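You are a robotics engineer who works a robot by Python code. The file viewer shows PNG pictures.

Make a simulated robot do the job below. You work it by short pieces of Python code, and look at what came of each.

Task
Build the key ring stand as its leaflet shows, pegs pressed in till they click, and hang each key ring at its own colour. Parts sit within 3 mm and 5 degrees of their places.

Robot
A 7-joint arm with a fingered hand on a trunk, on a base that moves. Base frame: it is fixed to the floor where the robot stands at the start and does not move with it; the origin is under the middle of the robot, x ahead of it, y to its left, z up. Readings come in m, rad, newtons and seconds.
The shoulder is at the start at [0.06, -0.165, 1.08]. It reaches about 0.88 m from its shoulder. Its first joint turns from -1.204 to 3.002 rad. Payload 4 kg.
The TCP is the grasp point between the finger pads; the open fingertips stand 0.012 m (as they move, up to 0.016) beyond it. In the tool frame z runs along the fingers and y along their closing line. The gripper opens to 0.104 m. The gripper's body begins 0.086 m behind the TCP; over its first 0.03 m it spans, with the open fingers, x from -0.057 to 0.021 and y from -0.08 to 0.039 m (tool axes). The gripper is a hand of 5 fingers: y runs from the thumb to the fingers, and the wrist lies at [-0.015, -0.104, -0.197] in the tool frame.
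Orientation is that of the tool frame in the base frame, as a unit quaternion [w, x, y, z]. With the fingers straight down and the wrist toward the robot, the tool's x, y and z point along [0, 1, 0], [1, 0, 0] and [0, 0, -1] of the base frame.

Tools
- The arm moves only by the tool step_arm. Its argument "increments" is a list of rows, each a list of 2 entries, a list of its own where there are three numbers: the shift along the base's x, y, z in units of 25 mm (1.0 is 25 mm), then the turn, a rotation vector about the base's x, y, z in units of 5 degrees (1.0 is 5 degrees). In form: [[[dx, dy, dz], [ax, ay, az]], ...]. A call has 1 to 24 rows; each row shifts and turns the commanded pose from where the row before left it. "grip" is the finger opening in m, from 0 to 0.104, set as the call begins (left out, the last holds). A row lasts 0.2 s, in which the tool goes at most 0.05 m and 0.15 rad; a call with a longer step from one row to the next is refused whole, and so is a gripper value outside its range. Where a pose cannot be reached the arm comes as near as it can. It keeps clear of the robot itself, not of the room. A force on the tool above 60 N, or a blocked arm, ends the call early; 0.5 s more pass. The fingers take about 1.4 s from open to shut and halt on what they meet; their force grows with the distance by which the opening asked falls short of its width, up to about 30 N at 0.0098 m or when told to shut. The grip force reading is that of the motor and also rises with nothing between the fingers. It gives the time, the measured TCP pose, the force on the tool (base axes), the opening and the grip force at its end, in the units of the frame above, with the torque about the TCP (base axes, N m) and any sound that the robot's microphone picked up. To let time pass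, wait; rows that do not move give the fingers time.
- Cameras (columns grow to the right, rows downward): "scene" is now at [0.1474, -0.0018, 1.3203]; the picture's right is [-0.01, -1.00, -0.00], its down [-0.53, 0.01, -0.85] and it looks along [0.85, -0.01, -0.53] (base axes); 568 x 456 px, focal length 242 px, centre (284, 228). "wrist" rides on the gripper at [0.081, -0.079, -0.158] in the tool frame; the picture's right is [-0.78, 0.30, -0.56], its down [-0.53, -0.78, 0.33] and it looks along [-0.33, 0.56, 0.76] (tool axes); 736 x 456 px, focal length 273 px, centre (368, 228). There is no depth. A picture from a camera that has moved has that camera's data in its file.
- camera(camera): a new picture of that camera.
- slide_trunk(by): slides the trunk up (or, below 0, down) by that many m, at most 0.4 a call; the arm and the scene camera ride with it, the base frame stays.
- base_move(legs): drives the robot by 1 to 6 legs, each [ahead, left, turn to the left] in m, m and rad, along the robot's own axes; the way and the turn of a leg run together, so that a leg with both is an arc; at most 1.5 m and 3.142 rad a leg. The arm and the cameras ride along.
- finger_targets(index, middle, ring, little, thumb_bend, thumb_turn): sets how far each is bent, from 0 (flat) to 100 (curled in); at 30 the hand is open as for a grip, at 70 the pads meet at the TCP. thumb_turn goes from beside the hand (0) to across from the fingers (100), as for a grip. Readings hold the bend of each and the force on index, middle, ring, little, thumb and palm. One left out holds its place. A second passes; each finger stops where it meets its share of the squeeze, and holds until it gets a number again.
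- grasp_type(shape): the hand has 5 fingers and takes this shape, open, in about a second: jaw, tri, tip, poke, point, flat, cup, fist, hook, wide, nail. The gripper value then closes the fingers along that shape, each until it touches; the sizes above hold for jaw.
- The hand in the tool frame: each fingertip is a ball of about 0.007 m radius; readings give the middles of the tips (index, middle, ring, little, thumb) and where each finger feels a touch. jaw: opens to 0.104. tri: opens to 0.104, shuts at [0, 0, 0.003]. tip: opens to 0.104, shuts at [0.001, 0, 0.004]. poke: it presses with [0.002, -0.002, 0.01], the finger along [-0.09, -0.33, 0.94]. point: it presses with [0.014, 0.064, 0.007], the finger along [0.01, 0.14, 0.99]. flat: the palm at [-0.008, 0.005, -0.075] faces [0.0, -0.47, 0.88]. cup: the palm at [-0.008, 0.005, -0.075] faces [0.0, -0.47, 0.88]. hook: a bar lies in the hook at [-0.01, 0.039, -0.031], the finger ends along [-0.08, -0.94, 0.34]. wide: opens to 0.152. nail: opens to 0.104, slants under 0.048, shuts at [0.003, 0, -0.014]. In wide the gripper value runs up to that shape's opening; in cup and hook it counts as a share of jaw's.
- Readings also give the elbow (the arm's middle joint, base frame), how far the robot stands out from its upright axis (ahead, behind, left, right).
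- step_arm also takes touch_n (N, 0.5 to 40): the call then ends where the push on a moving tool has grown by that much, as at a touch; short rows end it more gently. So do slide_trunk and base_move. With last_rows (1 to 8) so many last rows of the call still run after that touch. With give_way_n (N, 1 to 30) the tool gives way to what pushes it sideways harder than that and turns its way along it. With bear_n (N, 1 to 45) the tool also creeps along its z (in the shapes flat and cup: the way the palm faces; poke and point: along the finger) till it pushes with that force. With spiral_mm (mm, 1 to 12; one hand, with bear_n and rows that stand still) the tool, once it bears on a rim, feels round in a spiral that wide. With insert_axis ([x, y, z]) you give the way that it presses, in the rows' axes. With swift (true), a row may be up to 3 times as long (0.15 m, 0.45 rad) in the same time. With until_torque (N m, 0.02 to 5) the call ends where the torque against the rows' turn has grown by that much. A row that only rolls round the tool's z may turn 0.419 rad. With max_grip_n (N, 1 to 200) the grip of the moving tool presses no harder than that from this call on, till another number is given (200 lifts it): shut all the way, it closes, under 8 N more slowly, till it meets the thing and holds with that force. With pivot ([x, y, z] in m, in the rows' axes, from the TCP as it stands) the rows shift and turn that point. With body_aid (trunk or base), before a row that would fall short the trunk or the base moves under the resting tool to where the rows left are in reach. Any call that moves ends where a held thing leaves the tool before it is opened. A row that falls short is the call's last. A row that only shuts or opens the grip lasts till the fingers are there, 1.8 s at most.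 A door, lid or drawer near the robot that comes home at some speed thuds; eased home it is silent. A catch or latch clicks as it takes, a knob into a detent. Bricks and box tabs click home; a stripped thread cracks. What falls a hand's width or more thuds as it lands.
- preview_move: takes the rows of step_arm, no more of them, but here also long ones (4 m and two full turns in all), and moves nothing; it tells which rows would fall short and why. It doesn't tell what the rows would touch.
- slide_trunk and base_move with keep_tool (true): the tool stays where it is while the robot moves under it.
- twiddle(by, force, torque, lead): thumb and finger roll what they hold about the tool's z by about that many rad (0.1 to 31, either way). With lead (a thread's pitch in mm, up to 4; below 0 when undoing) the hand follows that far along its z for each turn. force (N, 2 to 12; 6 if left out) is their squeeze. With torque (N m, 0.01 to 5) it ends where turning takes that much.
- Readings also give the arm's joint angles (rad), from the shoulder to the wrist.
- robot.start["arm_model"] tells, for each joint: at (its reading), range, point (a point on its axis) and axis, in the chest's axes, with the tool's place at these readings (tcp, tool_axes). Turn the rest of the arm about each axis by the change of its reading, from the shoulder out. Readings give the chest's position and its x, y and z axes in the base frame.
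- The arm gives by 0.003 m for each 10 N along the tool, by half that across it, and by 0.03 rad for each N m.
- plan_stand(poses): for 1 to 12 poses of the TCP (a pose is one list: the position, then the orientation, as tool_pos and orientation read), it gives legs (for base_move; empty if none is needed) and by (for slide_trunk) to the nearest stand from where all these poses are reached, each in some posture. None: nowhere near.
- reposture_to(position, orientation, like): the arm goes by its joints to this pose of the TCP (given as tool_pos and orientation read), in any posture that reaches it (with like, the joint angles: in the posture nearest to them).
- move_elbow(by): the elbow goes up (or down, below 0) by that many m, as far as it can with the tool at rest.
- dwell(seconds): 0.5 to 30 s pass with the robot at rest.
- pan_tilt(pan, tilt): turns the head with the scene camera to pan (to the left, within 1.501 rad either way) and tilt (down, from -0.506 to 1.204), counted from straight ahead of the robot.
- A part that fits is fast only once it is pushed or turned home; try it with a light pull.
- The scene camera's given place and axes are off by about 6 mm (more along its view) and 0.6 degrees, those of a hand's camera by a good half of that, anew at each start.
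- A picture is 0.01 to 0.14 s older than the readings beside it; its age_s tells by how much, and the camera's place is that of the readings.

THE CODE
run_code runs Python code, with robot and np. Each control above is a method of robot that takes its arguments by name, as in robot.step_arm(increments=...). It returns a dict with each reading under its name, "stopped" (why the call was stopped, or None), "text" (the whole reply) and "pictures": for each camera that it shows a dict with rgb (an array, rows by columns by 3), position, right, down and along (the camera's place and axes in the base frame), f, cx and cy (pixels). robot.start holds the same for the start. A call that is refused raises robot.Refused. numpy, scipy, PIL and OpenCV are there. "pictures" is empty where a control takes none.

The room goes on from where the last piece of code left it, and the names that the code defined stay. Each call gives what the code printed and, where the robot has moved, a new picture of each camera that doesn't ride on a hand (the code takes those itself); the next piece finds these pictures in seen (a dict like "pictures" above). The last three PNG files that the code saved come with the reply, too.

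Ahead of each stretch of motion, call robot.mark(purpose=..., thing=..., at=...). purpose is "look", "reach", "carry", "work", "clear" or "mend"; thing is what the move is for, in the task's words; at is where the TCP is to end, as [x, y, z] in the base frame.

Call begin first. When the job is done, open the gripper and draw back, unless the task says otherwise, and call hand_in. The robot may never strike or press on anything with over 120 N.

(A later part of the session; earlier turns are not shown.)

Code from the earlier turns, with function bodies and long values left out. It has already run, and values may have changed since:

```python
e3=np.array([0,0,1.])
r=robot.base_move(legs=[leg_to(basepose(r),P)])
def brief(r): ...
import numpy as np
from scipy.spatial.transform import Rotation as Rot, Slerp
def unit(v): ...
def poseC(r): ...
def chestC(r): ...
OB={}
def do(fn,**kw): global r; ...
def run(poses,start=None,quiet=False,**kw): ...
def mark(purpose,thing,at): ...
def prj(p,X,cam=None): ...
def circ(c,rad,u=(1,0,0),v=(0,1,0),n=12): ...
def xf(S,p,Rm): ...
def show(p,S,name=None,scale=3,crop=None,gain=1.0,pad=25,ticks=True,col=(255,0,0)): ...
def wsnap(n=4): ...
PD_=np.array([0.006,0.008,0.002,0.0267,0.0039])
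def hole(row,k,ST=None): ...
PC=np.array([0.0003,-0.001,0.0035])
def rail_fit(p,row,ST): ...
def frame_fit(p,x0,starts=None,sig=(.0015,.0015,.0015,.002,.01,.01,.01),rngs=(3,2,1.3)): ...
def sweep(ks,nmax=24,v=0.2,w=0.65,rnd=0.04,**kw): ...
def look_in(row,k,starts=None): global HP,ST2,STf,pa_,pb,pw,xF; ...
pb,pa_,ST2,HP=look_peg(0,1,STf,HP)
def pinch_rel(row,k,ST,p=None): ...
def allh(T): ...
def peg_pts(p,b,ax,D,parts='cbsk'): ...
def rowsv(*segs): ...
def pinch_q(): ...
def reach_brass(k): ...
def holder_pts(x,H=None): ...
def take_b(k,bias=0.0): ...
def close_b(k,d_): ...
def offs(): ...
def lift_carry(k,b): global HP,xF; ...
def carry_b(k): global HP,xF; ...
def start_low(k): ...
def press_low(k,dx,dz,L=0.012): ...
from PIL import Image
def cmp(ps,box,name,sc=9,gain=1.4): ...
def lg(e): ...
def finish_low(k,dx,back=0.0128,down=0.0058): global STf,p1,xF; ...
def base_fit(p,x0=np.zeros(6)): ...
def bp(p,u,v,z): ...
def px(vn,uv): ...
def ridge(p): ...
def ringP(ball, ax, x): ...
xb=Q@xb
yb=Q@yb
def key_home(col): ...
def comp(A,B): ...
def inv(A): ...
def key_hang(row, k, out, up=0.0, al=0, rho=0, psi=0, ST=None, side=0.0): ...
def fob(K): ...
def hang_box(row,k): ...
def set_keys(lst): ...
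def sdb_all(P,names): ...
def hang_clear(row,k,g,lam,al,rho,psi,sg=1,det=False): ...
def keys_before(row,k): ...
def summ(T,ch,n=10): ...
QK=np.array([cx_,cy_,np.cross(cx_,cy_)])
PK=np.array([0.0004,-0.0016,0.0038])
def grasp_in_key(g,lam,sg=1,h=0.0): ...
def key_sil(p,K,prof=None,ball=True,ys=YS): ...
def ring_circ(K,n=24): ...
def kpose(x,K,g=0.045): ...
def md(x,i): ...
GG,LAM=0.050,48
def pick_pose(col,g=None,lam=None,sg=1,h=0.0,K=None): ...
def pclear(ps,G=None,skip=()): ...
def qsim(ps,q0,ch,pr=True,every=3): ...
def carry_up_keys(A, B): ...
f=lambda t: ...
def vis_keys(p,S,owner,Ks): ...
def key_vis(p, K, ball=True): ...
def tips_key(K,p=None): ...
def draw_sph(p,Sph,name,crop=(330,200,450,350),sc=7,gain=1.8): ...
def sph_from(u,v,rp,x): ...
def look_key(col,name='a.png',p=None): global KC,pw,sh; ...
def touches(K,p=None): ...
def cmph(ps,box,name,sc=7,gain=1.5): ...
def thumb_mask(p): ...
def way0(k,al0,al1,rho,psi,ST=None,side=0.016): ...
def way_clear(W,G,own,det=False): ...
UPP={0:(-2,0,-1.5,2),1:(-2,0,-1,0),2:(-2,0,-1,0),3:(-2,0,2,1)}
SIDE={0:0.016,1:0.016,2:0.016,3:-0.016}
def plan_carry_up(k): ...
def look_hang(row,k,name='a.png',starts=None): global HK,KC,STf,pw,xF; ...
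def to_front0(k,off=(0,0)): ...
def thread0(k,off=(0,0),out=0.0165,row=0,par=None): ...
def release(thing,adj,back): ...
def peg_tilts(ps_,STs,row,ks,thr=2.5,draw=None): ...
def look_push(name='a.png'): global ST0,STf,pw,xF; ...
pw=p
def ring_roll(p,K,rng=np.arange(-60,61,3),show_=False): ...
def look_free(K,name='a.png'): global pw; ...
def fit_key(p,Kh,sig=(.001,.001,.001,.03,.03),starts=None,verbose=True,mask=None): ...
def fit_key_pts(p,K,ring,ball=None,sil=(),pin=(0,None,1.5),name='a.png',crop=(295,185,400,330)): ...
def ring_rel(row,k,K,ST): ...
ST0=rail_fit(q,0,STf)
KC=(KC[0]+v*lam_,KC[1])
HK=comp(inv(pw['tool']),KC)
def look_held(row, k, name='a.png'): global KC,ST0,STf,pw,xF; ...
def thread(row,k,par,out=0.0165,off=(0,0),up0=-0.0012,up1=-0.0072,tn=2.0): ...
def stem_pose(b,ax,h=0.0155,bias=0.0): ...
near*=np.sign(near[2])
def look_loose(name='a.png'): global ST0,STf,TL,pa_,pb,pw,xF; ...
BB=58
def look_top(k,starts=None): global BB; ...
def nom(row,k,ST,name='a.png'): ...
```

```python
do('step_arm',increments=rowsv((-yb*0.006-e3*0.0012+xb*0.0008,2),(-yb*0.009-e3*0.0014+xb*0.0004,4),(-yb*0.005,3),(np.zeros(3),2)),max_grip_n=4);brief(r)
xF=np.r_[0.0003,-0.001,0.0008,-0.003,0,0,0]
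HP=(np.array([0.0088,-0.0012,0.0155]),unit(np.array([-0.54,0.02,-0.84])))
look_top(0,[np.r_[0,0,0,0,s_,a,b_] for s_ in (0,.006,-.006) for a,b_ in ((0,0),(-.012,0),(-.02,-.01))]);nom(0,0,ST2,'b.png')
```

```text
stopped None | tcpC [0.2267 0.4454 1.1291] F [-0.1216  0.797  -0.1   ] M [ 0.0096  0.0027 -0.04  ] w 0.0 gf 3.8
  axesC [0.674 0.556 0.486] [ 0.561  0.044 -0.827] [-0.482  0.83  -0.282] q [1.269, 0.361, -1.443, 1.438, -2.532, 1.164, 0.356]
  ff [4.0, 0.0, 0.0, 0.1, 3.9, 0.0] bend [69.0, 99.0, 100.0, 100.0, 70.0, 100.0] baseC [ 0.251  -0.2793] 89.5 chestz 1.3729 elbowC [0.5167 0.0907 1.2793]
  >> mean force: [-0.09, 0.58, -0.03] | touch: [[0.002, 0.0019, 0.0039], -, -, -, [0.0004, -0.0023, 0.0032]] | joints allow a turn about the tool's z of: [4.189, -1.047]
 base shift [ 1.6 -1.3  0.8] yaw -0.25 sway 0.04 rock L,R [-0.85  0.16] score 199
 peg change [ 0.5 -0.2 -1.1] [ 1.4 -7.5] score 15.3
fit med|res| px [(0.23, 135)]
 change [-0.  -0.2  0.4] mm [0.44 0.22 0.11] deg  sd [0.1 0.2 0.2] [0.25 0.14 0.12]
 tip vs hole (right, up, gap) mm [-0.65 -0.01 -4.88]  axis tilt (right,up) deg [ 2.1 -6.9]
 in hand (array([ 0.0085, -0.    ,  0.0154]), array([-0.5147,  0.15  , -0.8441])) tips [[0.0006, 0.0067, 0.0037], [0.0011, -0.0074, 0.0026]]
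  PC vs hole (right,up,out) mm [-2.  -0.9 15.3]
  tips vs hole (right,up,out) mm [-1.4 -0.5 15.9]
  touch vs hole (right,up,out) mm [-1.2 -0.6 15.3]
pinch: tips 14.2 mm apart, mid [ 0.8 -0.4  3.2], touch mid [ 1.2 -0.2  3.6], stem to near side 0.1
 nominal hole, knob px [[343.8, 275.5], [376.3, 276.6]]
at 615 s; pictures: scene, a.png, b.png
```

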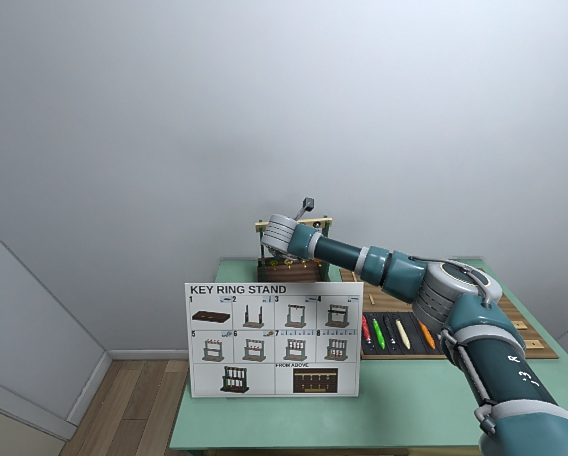

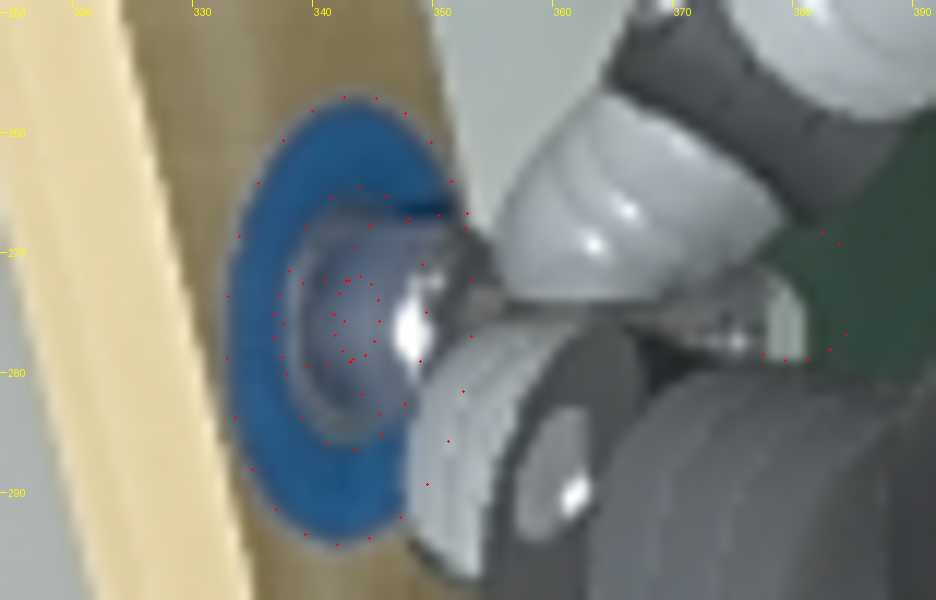

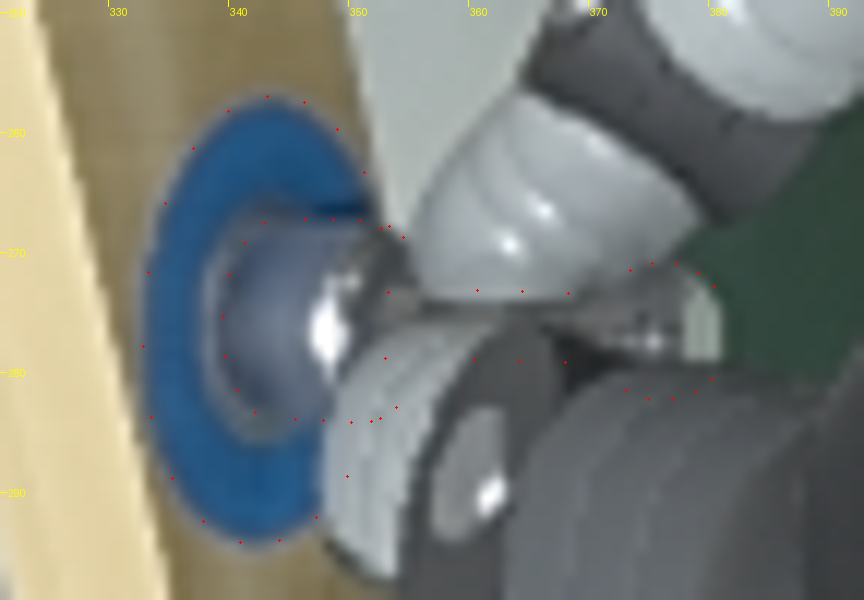

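```python
do('step_arm',increments=rowsv((-yb*0.011-e3*0.0003,7),(np.zeros(3),2)),max_grip_n=5);brief(r)
look_top(0,[np.r_[0,0,0,0,s_,a,b_] for s_ in (0,.006,-.006) for a,b_ in ((0,0),(-.012,0),(-.025,-.01),(-.025,-.03),(.014,0))]);nom(0,0,ST2,'b.png')
```

```text
stopped None | tcpC [0.229  0.4364 1.1312] F [-0.9765  4.92    0.8   ] M [-0.0289 -0.0082  0.    ] w 0.0 gf 5.0
  axesC [0.674 0.554 0.489] [ 0.563  0.045 -0.825] [-0.479  0.831 -0.282] q [1.265, 0.38, -1.445, 1.485, -2.546, 1.185, 0.379]
  ff [4.4, 0.0, 0.0, 0.0, 4.5, 0.0] bend [68.0, 100.0, 100.0, 100.0, 70.0, 100.0] baseC [ 0.251  -0.2792] 89.5 chestz 1.3717 elbowC [0.5289 0.086  1.2807]
  >> mean force: [0.5, 5.19, 0.33] | touch: [[0.0023, 0.0017, 0.0026], -, -, -, [0.0021, -0.0018, 0.0021]] | joints allow a turn about the tool's z of: [4.189, -1.047]
 base shift [ 1.2 -1.   2.3] yaw -0.32 sway 0.3 rock L,R [-2.08 -1.62] score 205
 peg change [-0.7 -0.3  0.8] [-0.4 -1.9] score 15.6
fit med|res| px [(0.22, 136)]
 change [-0.2 -0.3  0.4] mm [ 0.21 -0.03 -0.07] deg  sd [0.1 0.2 0.2] [0.24 0.14 0.12]
 tip vs hole (right, up, gap) mm [-1.56  0.4  -0.77]  axis tilt (right,up) deg [ 3.6 -7.7]
 in hand (array([ 0.0081, -0.0011,  0.0153]), array([-0.5175,  0.1833, -0.8359])) tips [[0.0006, 0.0067, 0.0037], [0.0018, -0.0079, 0.0028]]
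  PC vs hole (right,up,out) mm [-1.8 -1.1 19.2]
  tips vs hole (right,up,out) mm [-1.1 -0.4 19.4]
  touch vs hole (right,up,out) mm [ 0.3 -0.1 19.7]
pinch: tips 14.7 mm apart, mid [ 1.2 -0.6  3.3], touch mid [ 2.2 -0.1  2.3], stem to near side 1.3
 nominal hole, knob px [[339.1, 275.7], [371.4, 276.9]]
at 617 s; pictures: scene, a.png, b.png
```

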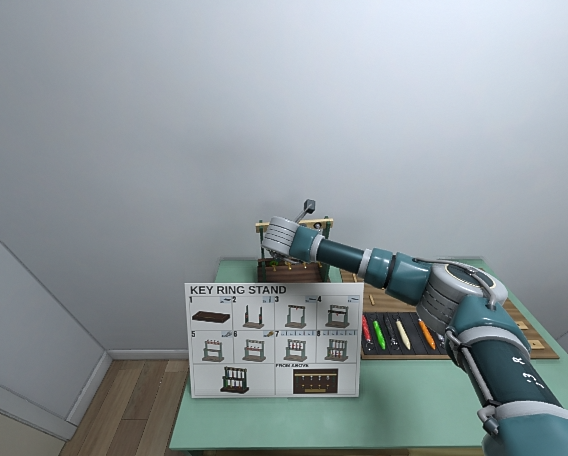

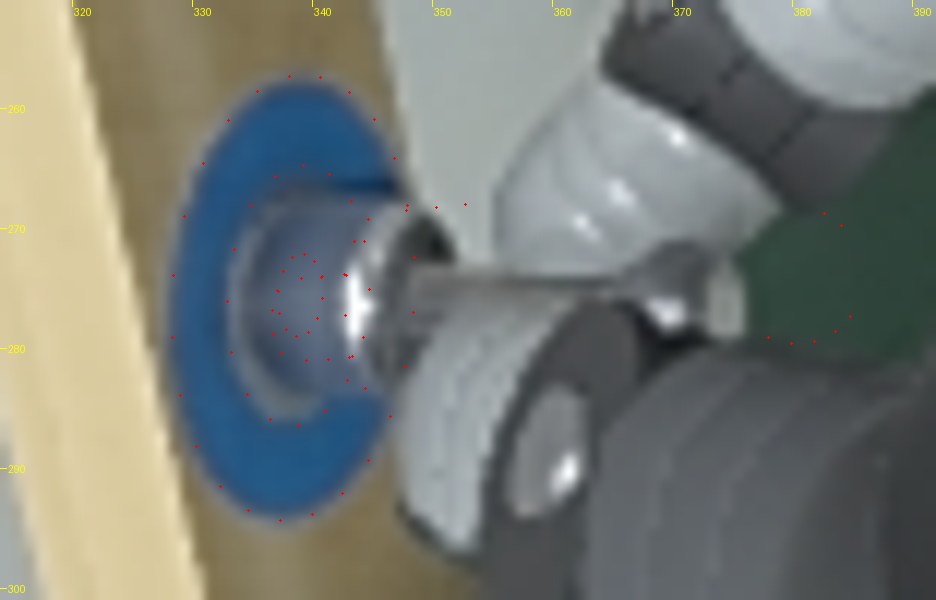

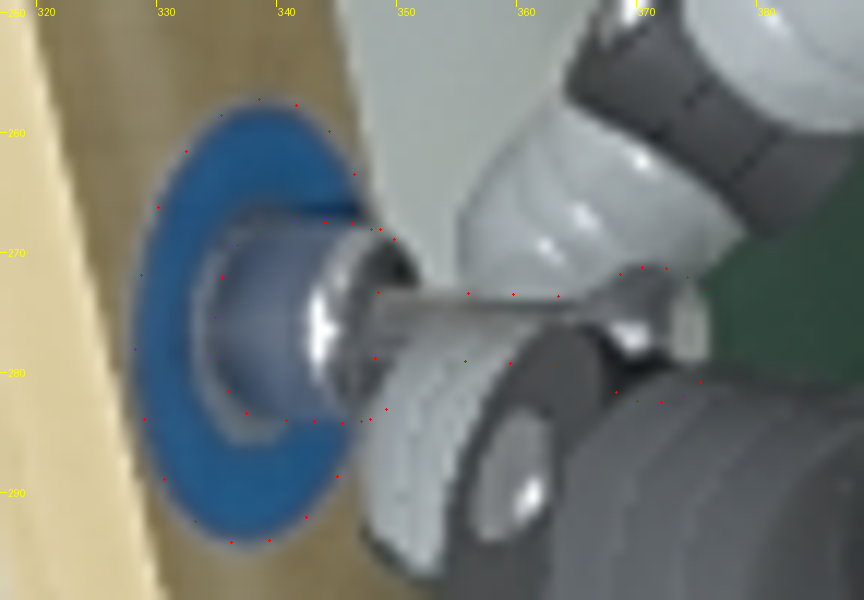

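```python
do('step_arm',increments=rowsv((yb*0.0105+e3*0.0002,5)),max_grip_n=3);brief(r)
B=poseC(r);n=hole(0,0)[1];tg=n*0.03+near*0.004;mark('clear','silver peg',B[0]+tg)
do('step_arm',increments=rowsv((np.zeros(3),2),(tg*0.1,1),(tg*0.3,1),(tg*0.4,1),(tg*0.2,1)),grip=0.022);brief(r)
look_loose();nom(0,0,ST0,'b.png')
```

```text
stopped None | tcpC [0.2274 0.4451 1.1306] F [-0.3703  0.207  -1.4   ] M [0. 0. 0.] w 0.0 gf 3.0
  axesC [0.675 0.556 0.485] [ 0.56   0.042 -0.828] [-0.48   0.83  -0.283] q [1.269, 0.36, -1.442, 1.436, -2.532, 1.164, 0.354]
  ff [3.5, 0.0, 0.0, 0.0, 2.7, 0.0] bend [68.0, 97.0, 99.0, 100.0, 70.0, 100.0] baseC [ 0.2511 -0.2794] 89.5 chestz 1.3727 elbowC [0.517  0.0891 1.2794]
  >> touch: [[0.002, 0.0027, 0.0045], -, -, -, [0.0015, -0.0011, 0.0017]] | joints allow a turn about the tool's z of: [4.189, -1.047]
stopped None | tcpC [0.2327 0.4149 1.1326] F [-0.0526  0.9205 -0.2   ] M [ 0.0274 -0.0234  0.    ] w 0.022 gf 0.0
  axesC [0.675 0.556 0.485] [ 0.56   0.042 -0.828] [-0.48   0.83  -0.283] q [1.255, 0.419, -1.443, 1.576, -2.559, 1.225, 0.41]
  ff [0.1, 0.0, 0.1, 0.0, 0.0, 0.0] bend [61.0, 93.0, 95.0, 96.0, 62.0, 100.0] baseC [ 0.251  -0.2793] 89.5 chestz 1.3722 elbowC [0.5389 0.0826 1.2761]
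  >> joints allow a turn about the tool's z of: [4.189, -1.047]
 base shift [ 0.4 -2.4 -0.5] yaw -0.2 sway -0.01 rock L,R [0.19 0.28] score 243
fit med|res| px [(0.3, 148)]
 change [-0.2 -0.   0.2] mm [0.79 0.1  0.08] deg  sd [0.1 0.2 0.2] [0.27 0.14 0.14]
0 0 tilt right,up deg [1.1 1. ] sd [1.  1.6] base [-0.   0.1 -0.1] score 36 of 53
 tips vs hole [[12.4, -12.2, 48.2], [-7.3, 18.2, 48.6]] PC [ 2.6  3.7 48.9]
 nominal hole, knob px [[313.3, 276.6], [340.8, 278.3]]
at 621 s; pictures: scene, a.png, b.png
```

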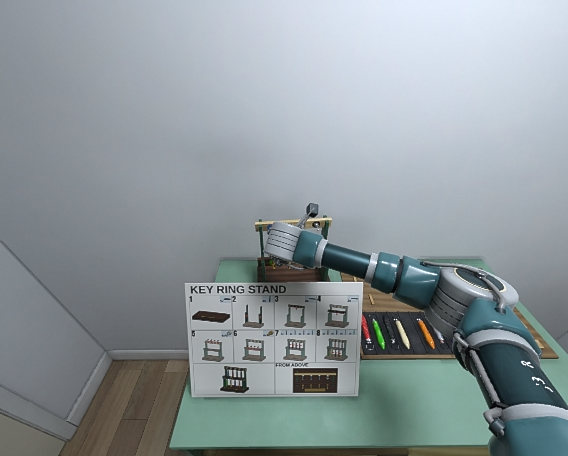

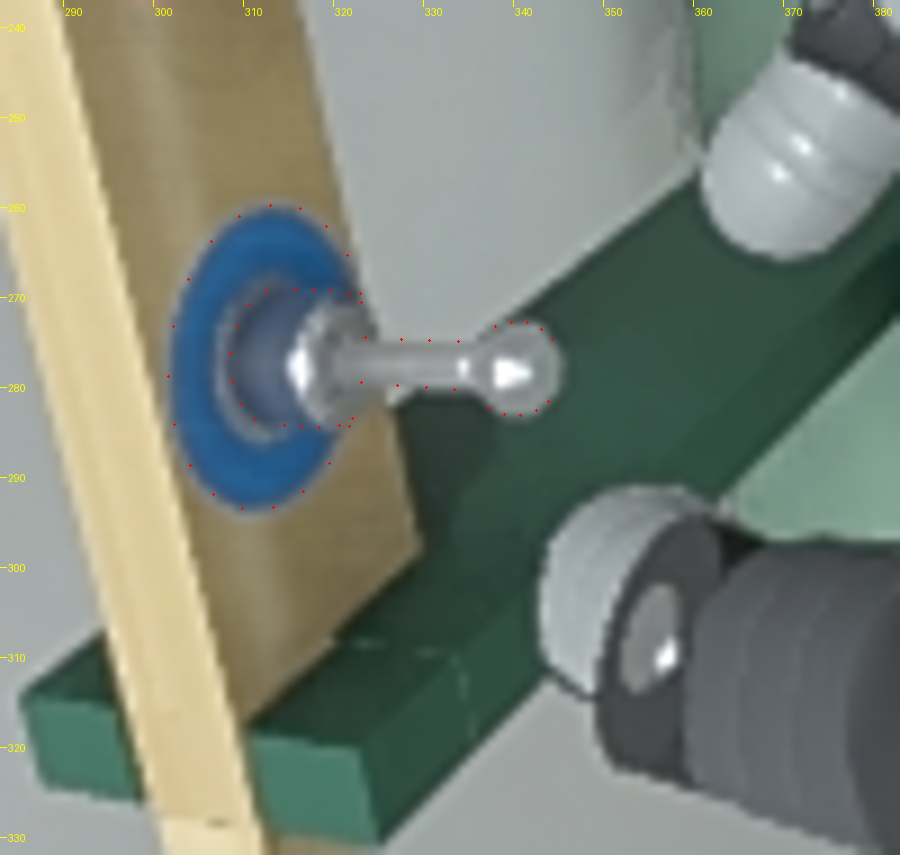

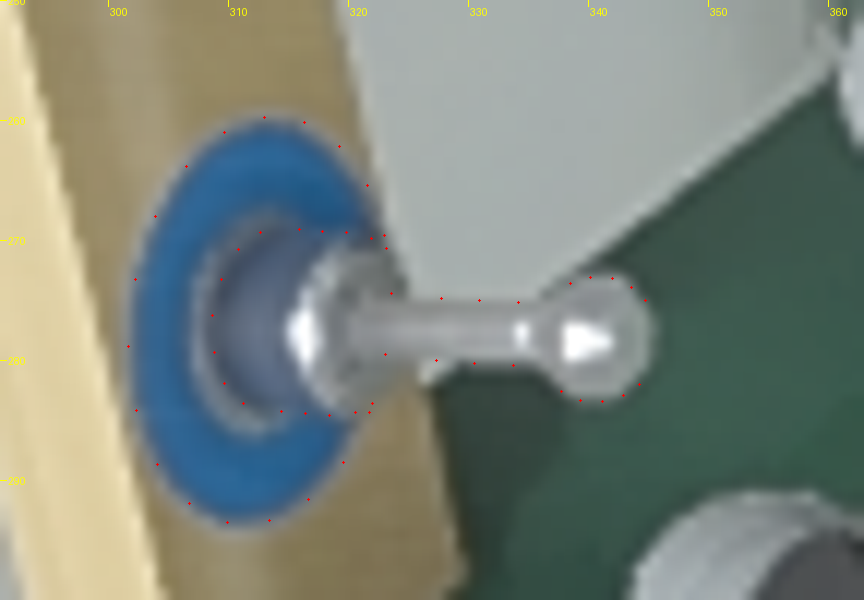

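```python
import inspect
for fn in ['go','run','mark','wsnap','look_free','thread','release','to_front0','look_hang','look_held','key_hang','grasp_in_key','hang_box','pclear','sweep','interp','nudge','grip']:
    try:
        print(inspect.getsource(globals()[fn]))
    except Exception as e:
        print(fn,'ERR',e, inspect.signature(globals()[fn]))
```

```text
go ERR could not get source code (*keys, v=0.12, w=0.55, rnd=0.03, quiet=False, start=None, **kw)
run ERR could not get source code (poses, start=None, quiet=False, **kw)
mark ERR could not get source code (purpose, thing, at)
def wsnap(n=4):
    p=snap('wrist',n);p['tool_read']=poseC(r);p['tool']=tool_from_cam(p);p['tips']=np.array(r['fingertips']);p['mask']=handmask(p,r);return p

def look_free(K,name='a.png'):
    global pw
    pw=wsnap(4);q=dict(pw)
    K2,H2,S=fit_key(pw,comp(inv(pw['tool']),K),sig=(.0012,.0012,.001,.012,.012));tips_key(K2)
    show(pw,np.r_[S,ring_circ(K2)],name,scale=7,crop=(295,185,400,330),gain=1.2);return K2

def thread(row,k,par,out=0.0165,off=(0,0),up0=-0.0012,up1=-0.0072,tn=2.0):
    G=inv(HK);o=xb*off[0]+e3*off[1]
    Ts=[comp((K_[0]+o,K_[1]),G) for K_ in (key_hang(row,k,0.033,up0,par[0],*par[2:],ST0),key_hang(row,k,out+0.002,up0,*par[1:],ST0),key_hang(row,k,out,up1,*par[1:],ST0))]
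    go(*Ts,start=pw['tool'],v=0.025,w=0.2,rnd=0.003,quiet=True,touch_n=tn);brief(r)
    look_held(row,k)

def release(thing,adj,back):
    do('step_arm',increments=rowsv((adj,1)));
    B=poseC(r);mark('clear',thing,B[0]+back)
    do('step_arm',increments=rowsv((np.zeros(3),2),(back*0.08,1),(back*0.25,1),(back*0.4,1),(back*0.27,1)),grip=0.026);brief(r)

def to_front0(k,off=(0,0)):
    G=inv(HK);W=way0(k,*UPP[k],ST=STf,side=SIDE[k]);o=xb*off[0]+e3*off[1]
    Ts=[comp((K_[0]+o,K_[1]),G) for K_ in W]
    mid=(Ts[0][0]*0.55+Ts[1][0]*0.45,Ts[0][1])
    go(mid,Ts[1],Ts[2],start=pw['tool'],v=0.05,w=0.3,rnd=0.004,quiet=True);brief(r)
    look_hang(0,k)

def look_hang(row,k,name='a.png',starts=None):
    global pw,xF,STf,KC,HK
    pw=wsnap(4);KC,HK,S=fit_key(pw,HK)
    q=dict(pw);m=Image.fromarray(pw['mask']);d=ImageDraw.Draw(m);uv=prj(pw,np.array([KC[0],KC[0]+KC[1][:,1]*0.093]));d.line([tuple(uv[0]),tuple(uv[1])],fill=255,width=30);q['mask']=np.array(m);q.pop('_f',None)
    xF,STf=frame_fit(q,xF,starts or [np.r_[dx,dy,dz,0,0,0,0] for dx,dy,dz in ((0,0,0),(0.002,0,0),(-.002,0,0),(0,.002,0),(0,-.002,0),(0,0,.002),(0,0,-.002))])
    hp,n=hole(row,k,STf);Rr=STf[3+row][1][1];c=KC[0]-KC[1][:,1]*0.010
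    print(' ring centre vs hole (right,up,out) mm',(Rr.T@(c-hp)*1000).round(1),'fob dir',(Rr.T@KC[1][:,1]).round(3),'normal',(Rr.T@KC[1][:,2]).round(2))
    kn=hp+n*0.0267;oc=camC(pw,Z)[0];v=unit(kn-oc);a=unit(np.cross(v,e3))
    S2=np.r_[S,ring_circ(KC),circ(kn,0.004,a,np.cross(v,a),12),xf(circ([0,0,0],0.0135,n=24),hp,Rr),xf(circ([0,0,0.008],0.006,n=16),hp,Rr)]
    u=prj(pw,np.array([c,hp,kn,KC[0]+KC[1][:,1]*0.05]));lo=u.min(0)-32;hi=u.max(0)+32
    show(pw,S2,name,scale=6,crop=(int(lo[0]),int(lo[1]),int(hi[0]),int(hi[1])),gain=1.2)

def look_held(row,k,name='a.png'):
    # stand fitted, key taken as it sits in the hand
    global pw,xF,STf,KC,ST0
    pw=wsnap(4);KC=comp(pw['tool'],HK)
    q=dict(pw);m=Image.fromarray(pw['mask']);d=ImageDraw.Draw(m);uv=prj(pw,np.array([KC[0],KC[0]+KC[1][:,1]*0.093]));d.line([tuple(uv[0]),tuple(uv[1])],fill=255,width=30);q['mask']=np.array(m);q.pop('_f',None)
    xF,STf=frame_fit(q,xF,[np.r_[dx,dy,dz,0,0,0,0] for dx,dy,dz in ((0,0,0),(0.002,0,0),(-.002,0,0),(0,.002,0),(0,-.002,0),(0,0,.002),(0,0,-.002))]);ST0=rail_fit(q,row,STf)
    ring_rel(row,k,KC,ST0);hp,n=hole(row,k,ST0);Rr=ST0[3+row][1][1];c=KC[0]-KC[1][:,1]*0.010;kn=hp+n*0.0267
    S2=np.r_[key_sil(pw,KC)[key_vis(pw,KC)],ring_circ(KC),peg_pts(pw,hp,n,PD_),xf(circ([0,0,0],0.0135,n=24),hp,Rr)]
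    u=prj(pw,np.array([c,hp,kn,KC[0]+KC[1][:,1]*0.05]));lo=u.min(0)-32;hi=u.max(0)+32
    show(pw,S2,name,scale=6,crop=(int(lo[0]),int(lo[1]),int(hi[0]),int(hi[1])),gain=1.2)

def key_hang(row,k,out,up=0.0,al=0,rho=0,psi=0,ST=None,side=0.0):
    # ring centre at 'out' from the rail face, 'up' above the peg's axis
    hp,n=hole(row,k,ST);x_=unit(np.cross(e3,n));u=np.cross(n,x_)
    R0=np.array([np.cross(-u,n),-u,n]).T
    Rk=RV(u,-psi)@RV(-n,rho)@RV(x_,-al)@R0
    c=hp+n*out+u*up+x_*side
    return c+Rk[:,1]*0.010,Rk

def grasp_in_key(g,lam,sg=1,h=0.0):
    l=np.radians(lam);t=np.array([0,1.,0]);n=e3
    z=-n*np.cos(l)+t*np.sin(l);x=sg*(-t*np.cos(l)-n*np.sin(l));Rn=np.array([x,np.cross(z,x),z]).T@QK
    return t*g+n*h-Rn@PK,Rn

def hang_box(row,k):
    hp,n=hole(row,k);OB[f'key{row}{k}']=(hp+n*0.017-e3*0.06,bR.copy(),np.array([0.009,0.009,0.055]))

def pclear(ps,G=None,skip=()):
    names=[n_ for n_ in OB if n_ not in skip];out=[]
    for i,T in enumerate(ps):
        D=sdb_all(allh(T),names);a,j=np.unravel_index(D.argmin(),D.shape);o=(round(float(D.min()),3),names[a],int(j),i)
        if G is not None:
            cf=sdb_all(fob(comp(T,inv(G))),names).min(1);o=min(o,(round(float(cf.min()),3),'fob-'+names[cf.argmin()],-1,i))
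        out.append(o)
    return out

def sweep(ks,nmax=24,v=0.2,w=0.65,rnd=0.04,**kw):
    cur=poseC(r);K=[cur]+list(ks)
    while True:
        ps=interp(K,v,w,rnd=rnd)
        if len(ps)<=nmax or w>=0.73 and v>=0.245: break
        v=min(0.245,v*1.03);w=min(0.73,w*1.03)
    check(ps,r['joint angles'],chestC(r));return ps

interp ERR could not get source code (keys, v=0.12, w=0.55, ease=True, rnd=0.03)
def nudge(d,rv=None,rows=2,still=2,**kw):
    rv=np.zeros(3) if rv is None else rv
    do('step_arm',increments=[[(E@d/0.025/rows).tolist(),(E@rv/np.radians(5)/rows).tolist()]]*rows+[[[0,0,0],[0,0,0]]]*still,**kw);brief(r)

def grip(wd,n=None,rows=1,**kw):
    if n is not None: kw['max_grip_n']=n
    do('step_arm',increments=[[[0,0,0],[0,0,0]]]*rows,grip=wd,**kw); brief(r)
at 621 s; pictures: none, as the robot has not moved
```

```python
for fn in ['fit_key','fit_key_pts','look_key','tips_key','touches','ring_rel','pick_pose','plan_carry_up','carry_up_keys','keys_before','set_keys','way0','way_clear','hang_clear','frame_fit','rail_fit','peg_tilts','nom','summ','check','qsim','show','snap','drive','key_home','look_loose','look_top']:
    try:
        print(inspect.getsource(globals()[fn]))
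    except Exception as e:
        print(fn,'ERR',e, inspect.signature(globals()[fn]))
print(UPP,SIDE,HK,KC,list(OB.keys()))
pw=wsnap(4);show(pw,np.zeros((0,3)),'a.png',scale=2)
```

```text
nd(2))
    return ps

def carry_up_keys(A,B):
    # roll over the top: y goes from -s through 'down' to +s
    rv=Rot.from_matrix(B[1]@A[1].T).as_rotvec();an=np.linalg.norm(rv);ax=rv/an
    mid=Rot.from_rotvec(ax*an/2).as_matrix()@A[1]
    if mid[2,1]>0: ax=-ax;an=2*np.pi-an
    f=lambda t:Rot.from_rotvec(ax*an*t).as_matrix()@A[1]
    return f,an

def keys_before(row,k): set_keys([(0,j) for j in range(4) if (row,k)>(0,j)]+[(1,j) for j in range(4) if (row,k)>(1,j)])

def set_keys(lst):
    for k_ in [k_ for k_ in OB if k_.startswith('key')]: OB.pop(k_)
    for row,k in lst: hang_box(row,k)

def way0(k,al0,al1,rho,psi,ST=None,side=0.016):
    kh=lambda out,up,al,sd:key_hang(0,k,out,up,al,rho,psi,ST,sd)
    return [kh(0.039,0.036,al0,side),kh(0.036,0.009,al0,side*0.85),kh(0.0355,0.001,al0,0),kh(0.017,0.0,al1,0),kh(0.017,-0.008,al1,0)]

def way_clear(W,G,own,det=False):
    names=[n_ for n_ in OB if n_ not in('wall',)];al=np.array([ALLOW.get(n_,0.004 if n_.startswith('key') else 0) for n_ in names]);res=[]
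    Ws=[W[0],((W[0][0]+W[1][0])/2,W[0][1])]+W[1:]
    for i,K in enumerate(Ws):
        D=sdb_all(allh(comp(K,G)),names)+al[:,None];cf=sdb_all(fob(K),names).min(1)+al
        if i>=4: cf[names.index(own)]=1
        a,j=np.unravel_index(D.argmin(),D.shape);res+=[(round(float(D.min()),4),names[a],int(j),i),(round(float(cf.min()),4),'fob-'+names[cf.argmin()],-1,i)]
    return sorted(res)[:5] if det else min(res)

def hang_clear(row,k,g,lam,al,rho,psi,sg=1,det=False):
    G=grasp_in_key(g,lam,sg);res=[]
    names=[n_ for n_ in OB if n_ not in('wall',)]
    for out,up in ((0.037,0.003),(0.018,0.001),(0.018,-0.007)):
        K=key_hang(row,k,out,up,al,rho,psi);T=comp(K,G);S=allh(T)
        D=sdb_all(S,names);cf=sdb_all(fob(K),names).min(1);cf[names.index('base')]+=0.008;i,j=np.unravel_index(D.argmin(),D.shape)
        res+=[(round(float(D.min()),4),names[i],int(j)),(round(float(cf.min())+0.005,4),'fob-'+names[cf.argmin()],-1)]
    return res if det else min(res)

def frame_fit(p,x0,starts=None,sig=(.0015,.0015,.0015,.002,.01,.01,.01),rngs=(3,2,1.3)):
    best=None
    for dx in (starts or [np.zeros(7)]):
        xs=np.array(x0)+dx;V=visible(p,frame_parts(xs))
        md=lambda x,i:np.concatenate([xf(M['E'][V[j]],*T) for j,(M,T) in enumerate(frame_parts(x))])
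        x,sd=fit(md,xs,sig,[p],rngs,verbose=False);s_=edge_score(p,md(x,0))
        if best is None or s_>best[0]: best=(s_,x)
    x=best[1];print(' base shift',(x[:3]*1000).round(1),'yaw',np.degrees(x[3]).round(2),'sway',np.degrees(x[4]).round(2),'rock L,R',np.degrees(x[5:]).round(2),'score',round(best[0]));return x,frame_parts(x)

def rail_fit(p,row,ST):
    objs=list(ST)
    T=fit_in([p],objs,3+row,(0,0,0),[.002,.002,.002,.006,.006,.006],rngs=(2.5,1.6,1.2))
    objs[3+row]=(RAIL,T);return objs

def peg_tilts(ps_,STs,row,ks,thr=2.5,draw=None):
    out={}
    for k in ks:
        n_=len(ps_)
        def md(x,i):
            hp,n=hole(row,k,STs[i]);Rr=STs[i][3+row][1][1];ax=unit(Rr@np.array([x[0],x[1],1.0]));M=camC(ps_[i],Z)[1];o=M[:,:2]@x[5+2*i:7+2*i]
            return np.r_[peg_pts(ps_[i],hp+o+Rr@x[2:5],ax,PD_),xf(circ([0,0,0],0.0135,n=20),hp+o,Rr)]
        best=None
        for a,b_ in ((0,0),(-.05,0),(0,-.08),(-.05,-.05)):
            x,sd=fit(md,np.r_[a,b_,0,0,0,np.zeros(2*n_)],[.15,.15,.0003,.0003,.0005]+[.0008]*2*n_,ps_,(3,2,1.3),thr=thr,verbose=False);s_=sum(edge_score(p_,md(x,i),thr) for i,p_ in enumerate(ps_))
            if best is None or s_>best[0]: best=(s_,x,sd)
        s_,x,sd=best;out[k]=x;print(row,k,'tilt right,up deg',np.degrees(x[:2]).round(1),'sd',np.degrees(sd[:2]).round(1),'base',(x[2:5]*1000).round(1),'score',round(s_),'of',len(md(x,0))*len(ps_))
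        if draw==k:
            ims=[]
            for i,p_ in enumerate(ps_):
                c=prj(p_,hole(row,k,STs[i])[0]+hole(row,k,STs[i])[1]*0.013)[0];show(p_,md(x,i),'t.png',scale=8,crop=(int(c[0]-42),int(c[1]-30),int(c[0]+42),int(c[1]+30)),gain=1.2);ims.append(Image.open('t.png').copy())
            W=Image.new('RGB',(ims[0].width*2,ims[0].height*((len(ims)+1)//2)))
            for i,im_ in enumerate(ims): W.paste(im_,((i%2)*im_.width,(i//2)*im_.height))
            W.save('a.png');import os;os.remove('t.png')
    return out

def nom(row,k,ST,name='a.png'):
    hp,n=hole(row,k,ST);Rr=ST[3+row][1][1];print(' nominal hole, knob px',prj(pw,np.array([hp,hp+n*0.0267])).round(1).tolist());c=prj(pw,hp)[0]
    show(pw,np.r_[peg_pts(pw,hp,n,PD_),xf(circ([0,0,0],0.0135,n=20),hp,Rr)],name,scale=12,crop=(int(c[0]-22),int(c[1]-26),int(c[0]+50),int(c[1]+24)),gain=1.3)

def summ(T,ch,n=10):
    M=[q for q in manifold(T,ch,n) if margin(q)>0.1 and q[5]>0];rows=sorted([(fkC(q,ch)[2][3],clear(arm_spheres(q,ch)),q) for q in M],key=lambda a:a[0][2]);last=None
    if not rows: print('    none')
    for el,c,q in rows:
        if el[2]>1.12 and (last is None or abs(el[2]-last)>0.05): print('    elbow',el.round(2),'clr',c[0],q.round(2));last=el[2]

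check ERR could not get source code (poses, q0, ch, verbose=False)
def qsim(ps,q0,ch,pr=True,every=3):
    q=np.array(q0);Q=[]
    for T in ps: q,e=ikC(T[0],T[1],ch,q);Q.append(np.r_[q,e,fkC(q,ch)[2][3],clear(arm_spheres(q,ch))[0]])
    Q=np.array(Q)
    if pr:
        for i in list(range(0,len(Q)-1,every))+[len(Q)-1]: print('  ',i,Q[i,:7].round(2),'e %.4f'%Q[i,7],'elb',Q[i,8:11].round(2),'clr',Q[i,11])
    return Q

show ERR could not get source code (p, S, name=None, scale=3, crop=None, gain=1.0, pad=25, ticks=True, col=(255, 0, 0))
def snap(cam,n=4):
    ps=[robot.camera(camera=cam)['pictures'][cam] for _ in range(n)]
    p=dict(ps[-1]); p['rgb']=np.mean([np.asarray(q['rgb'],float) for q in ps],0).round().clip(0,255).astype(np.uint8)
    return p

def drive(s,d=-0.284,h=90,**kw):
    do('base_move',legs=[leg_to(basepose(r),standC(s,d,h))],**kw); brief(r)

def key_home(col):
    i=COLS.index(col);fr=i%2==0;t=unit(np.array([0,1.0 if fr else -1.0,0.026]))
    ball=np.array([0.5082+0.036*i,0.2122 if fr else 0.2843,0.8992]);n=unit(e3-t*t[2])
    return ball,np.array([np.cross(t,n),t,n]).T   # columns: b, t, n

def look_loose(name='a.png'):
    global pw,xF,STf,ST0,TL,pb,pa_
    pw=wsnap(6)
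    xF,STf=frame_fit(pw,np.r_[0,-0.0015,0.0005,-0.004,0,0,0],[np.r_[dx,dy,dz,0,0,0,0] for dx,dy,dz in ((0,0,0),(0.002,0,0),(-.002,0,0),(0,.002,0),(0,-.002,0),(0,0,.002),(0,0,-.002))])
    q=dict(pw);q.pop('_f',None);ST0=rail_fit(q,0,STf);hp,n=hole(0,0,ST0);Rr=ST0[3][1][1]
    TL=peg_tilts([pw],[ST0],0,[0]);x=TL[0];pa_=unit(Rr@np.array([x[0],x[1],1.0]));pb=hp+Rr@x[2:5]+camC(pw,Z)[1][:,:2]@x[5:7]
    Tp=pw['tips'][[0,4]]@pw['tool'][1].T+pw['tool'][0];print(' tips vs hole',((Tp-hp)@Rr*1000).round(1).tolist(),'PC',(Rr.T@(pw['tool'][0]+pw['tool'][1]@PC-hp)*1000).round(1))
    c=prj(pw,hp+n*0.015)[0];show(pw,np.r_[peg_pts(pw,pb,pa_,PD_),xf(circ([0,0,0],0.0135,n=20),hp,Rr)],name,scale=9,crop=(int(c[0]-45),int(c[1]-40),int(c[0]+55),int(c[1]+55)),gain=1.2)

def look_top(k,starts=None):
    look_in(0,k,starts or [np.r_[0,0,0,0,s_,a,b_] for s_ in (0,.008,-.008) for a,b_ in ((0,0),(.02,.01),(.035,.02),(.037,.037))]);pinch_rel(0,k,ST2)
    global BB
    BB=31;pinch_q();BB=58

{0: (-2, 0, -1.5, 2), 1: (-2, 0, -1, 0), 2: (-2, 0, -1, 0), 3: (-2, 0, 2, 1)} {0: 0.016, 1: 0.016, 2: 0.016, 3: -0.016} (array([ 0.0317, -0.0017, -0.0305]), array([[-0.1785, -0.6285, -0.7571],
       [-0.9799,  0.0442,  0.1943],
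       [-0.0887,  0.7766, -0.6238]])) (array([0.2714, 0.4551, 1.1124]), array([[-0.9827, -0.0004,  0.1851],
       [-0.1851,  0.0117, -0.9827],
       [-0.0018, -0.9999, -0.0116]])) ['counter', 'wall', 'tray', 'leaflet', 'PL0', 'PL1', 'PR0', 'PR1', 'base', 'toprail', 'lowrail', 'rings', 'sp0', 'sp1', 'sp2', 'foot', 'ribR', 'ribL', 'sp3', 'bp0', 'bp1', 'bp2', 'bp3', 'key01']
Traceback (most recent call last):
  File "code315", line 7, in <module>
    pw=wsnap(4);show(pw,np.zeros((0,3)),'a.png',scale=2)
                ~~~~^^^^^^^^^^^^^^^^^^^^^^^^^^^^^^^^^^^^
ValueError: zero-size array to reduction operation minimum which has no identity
at 621 s; pictures: none, as the robot has not moved
```

```python
Image.fromarray(pw['rgb']).resize((1472,912),Image.LANCZOS).save('a.png')
```

```text
at 621 s; pictures: a.png
```

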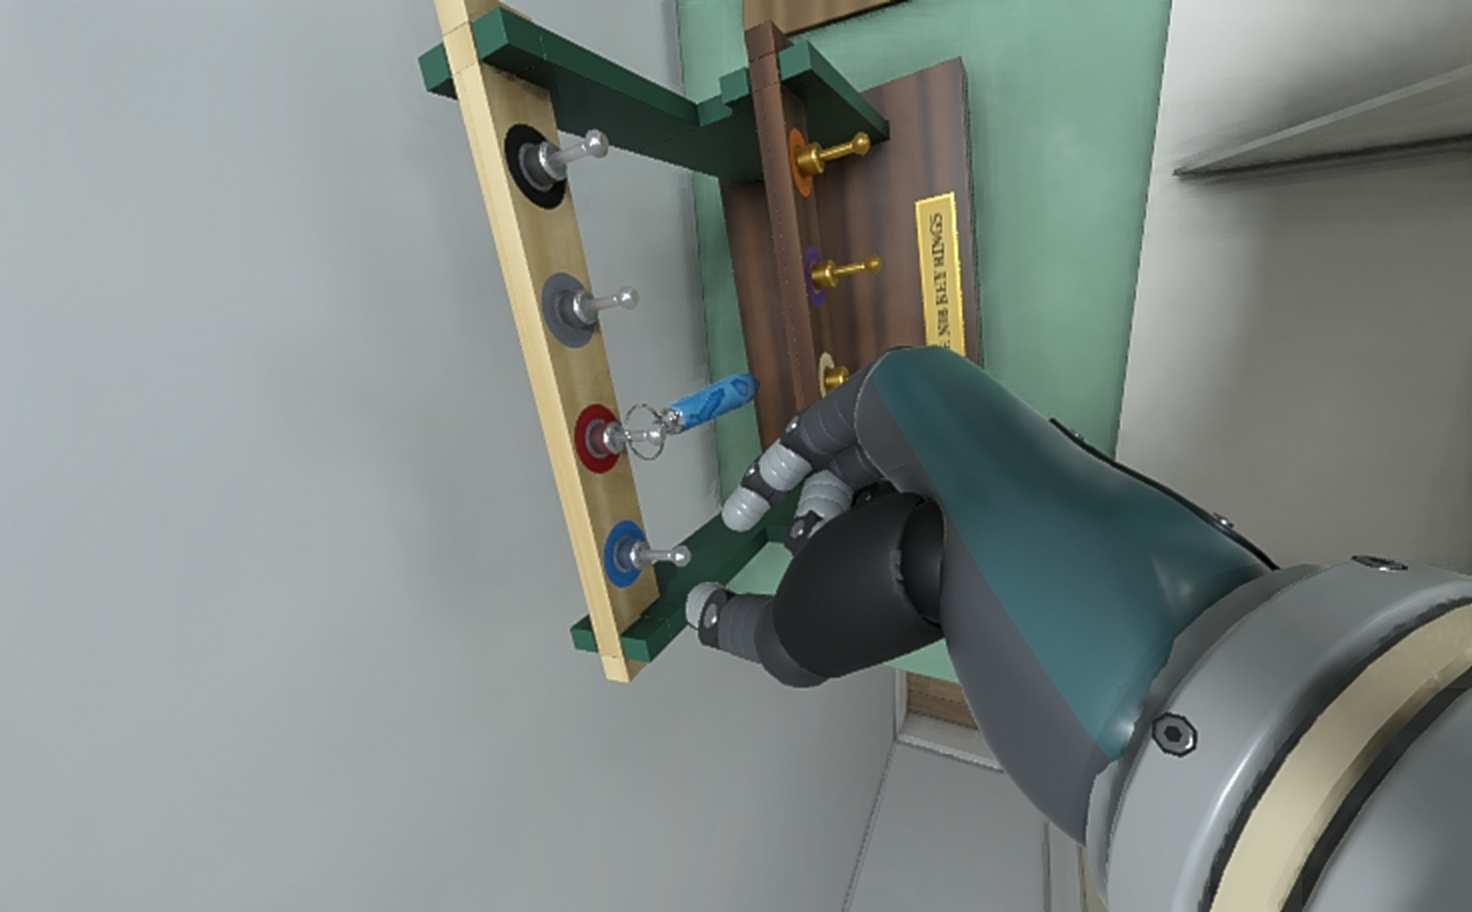

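```python
xF,STf=frame_fit(pw,xF,[np.r_[dx,dy,dz,0,0,0,0] for dx,dy,dz in ((0,0,0),(0.002,0,0),(-.002,0,0),(0,.002,0),(0,-.002,0),(0,0,.002),(0,0,-.002))])
ST0=rail_fit(dict(pw),0,STf)
K0=key_hang(0,1,0.016,-0.00785,0,0,0,ST0)
K2,H2,S=fit_key(pw,comp(inv(pw['tool']),K0),sig=(.0008,.0012,.0005,.012,.012),mask=pw['mask'])
ring_rel(0,1,K2,ST0)
c=prj(pw,K2[0])[0]
show(pw,np.r_[S,ring_circ(K2)],'a.png',scale=9,crop=(int(c[0]-55),int(c[1]-45),int(c[0]+60),int(c[1]+45)),gain=1.2)
print(PK,QK,PC,GG,LAM)
print(r['joint angles'],r['opening'] if 'opening' in r else r.keys())
```

```text
base shift [ 0.4 -2.4 -0.5] yaw -0.18 sway -0.02 rock L,R [0.19 0.28] score 243
fit med|res| px [(0.29, 147)]
 change [-0.2 -0.   0.2] mm [0.78 0.11 0.08] deg  sd [0.1 0.2 0.2] [0.27 0.14 0.14]
 key change [-0.3  0.4  0.1] [-0.2  0.7] score 44 of 64 | pinch in key [ 45.9 -23.   32.4] t in tool [-0.47   0.834  0.29 ]
 ring centre vs hole (right,up,out) mm [ 0.2 -8.2 16.2] fob dir [ 0.012 -1.    -0.004] normal [ 0. -0.  1.]
[ 0.0004 -0.0016  0.0038] [[ 0.9998 -0.02    0.    ]
 [ 0.02    0.9986  0.0499]
 [-0.001  -0.0499  0.9988]] [ 0.0003 -0.001   0.0035] 0.05 48
[1.255, 0.419, -1.443, 1.576, -2.559, 1.225, 0.41] dict_keys(['stopped', 'text', 't', 'tool_pos', 'orientation', 'ft_force', 'moment', 'width', 'grip_force', 'shape', 'bend', 'finger forces', 'fingertips', 'joint angles', 'elbow', "joints allow a turn about the tool's z of", 'trunk travel left (down, up)', 'robot x, y, heading', 'stands out', 'chest position', 'chest axes', 'head pan, tilt', 'pictures'])
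at 621 s; pictures: a.png
```

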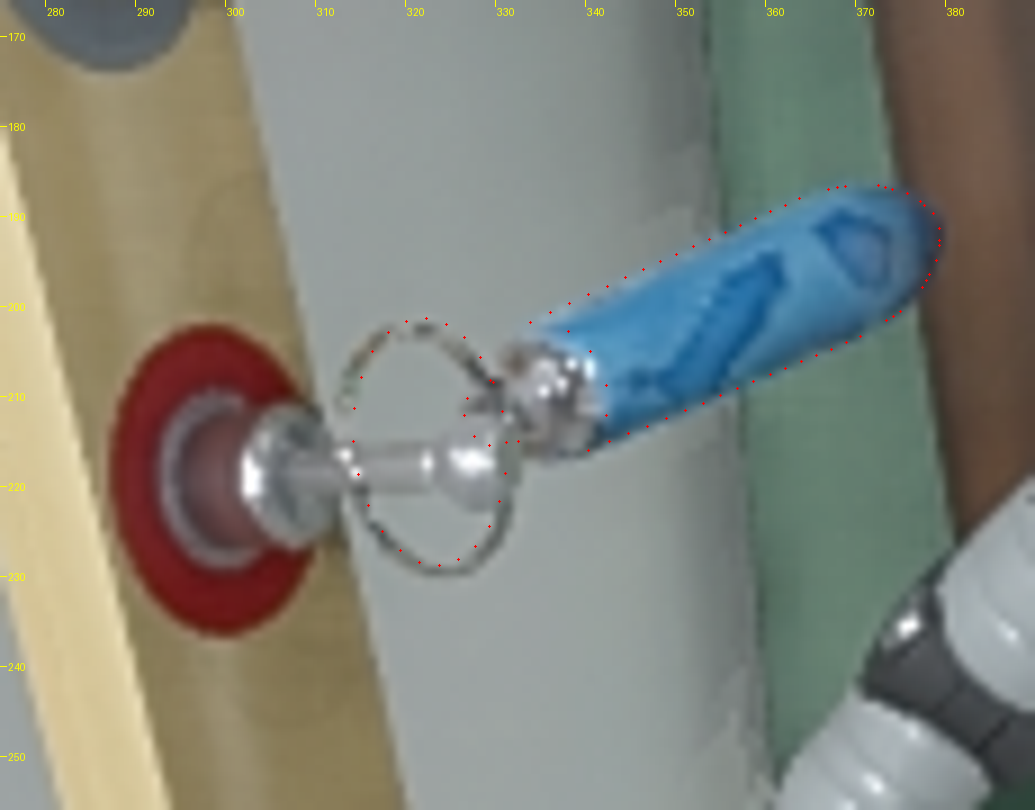

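```python
KB=K2;T=comp(KB,grasp_in_key(0.047,48,1));n=KB[1][:,2]
ks=[(T[0]+n*0.027+e3*0.036,T[1]),(T[0]+n*0.015+e3*0.012,T[1]),(T[0]+n*0.004,T[1])]
A=poseC(r);print(A[0].round(4),[k_[0].round(4) for k_ in ks],np.degrees(Rot.from_matrix(T[1]@A[1].T).magnitude()))
ps=sweep(ks,v=0.08,w=0.55,rnd=0.01);print(len(ps));print(pclear(ps,None,skip=()));Q=qsim(ps,r['joint angles'],chestC(r))
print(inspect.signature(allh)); print(len(allh(A)))
```

```text
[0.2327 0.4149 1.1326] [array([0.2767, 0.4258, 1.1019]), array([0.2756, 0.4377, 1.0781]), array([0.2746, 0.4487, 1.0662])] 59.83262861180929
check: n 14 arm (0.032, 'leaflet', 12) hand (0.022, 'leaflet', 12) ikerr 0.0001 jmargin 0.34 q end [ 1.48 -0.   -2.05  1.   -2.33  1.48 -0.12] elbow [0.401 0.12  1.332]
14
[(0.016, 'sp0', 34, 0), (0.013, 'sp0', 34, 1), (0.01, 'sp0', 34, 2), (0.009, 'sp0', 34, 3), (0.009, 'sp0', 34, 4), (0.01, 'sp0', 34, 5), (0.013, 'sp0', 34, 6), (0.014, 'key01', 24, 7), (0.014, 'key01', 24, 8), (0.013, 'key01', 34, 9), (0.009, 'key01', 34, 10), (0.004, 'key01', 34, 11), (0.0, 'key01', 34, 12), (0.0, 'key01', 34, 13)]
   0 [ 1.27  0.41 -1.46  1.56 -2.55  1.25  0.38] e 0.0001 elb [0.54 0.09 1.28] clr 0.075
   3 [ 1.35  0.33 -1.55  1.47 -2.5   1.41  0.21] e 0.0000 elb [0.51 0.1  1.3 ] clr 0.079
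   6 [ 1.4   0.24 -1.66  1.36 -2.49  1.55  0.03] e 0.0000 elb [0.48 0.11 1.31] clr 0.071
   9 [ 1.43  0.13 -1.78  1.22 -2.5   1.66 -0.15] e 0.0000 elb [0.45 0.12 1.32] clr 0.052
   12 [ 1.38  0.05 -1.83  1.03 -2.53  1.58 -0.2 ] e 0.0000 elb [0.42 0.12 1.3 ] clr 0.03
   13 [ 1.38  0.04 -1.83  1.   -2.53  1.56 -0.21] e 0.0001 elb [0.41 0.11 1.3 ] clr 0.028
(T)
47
at 621 s; pictures: none, as the robot has not moved
```

```python
mark('mend','blue key ring',T[0])
run(ps,grip=0.026,max_grip_n=4,touch_n=3);brief(r)
KB=look_free(KB)
```

```text
stopped None | tcpC [0.274  0.4484 1.0651] F [ 0.4248 -0.3994 -0.2   ] M [-0.0192 -0.0054 -0.02  ] w 0.0254 gf 0.0
  axesC [-0.056  0.733  0.677] [0.998 0.048 0.031] [-0.009  0.678 -0.735] q [1.377, 0.047, -1.829, 1.021, -2.534, 1.566, -0.201]
  ff [0.0, 0.1, 0.0, 0.1, 0.1, 0.0] bend [60.0, 93.0, 95.0, 96.0, 61.0, 100.0] baseC [ 0.251  -0.2793] 89.5 chestz 1.3724 elbowC [0.4136 0.1102 1.3039]
  >> joints allow a turn about the tool's z of: [4.189, -1.222]
stopped None | tcpC [0.274  0.4484 1.0651] F [ 0.4248 -0.3994 -0.2   ] M [-0.0192 -0.0054 -0.02  ] w 0.0254 gf 0.0
  axesC [-0.056  0.733  0.677] [0.998 0.048 0.031] [-0.009  0.678 -0.735] q [1.377, 0.047, -1.829, 1.021, -2.534, 1.566, -0.201]
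  ff [0.0, 0.1, 0.0, 0.1, 0.1, 0.0] bend [60.0, 93.0, 95.0, 96.0, 61.0, 100.0] baseC [ 0.251  -0.2793] 89.5 chestz 1.3724 elbowC [0.4136 0.1102 1.3039]
  >> joints allow a turn about the tool's z of: [4.189, -1.222]
 key change [-0.7 -0.9 -0.6] [ 0.9 -0.9] score 29 of 64 | pinch in key [ 0.5 47.9  6.1] t in tool [-0.682 -0.035  0.73 ]
 tips in key frame (across, along, above) mm [[-21.2, 47.2, 7.0], [20.0, 47.9, 6.0]]
at 625 s; pictures: scene, a.png
```

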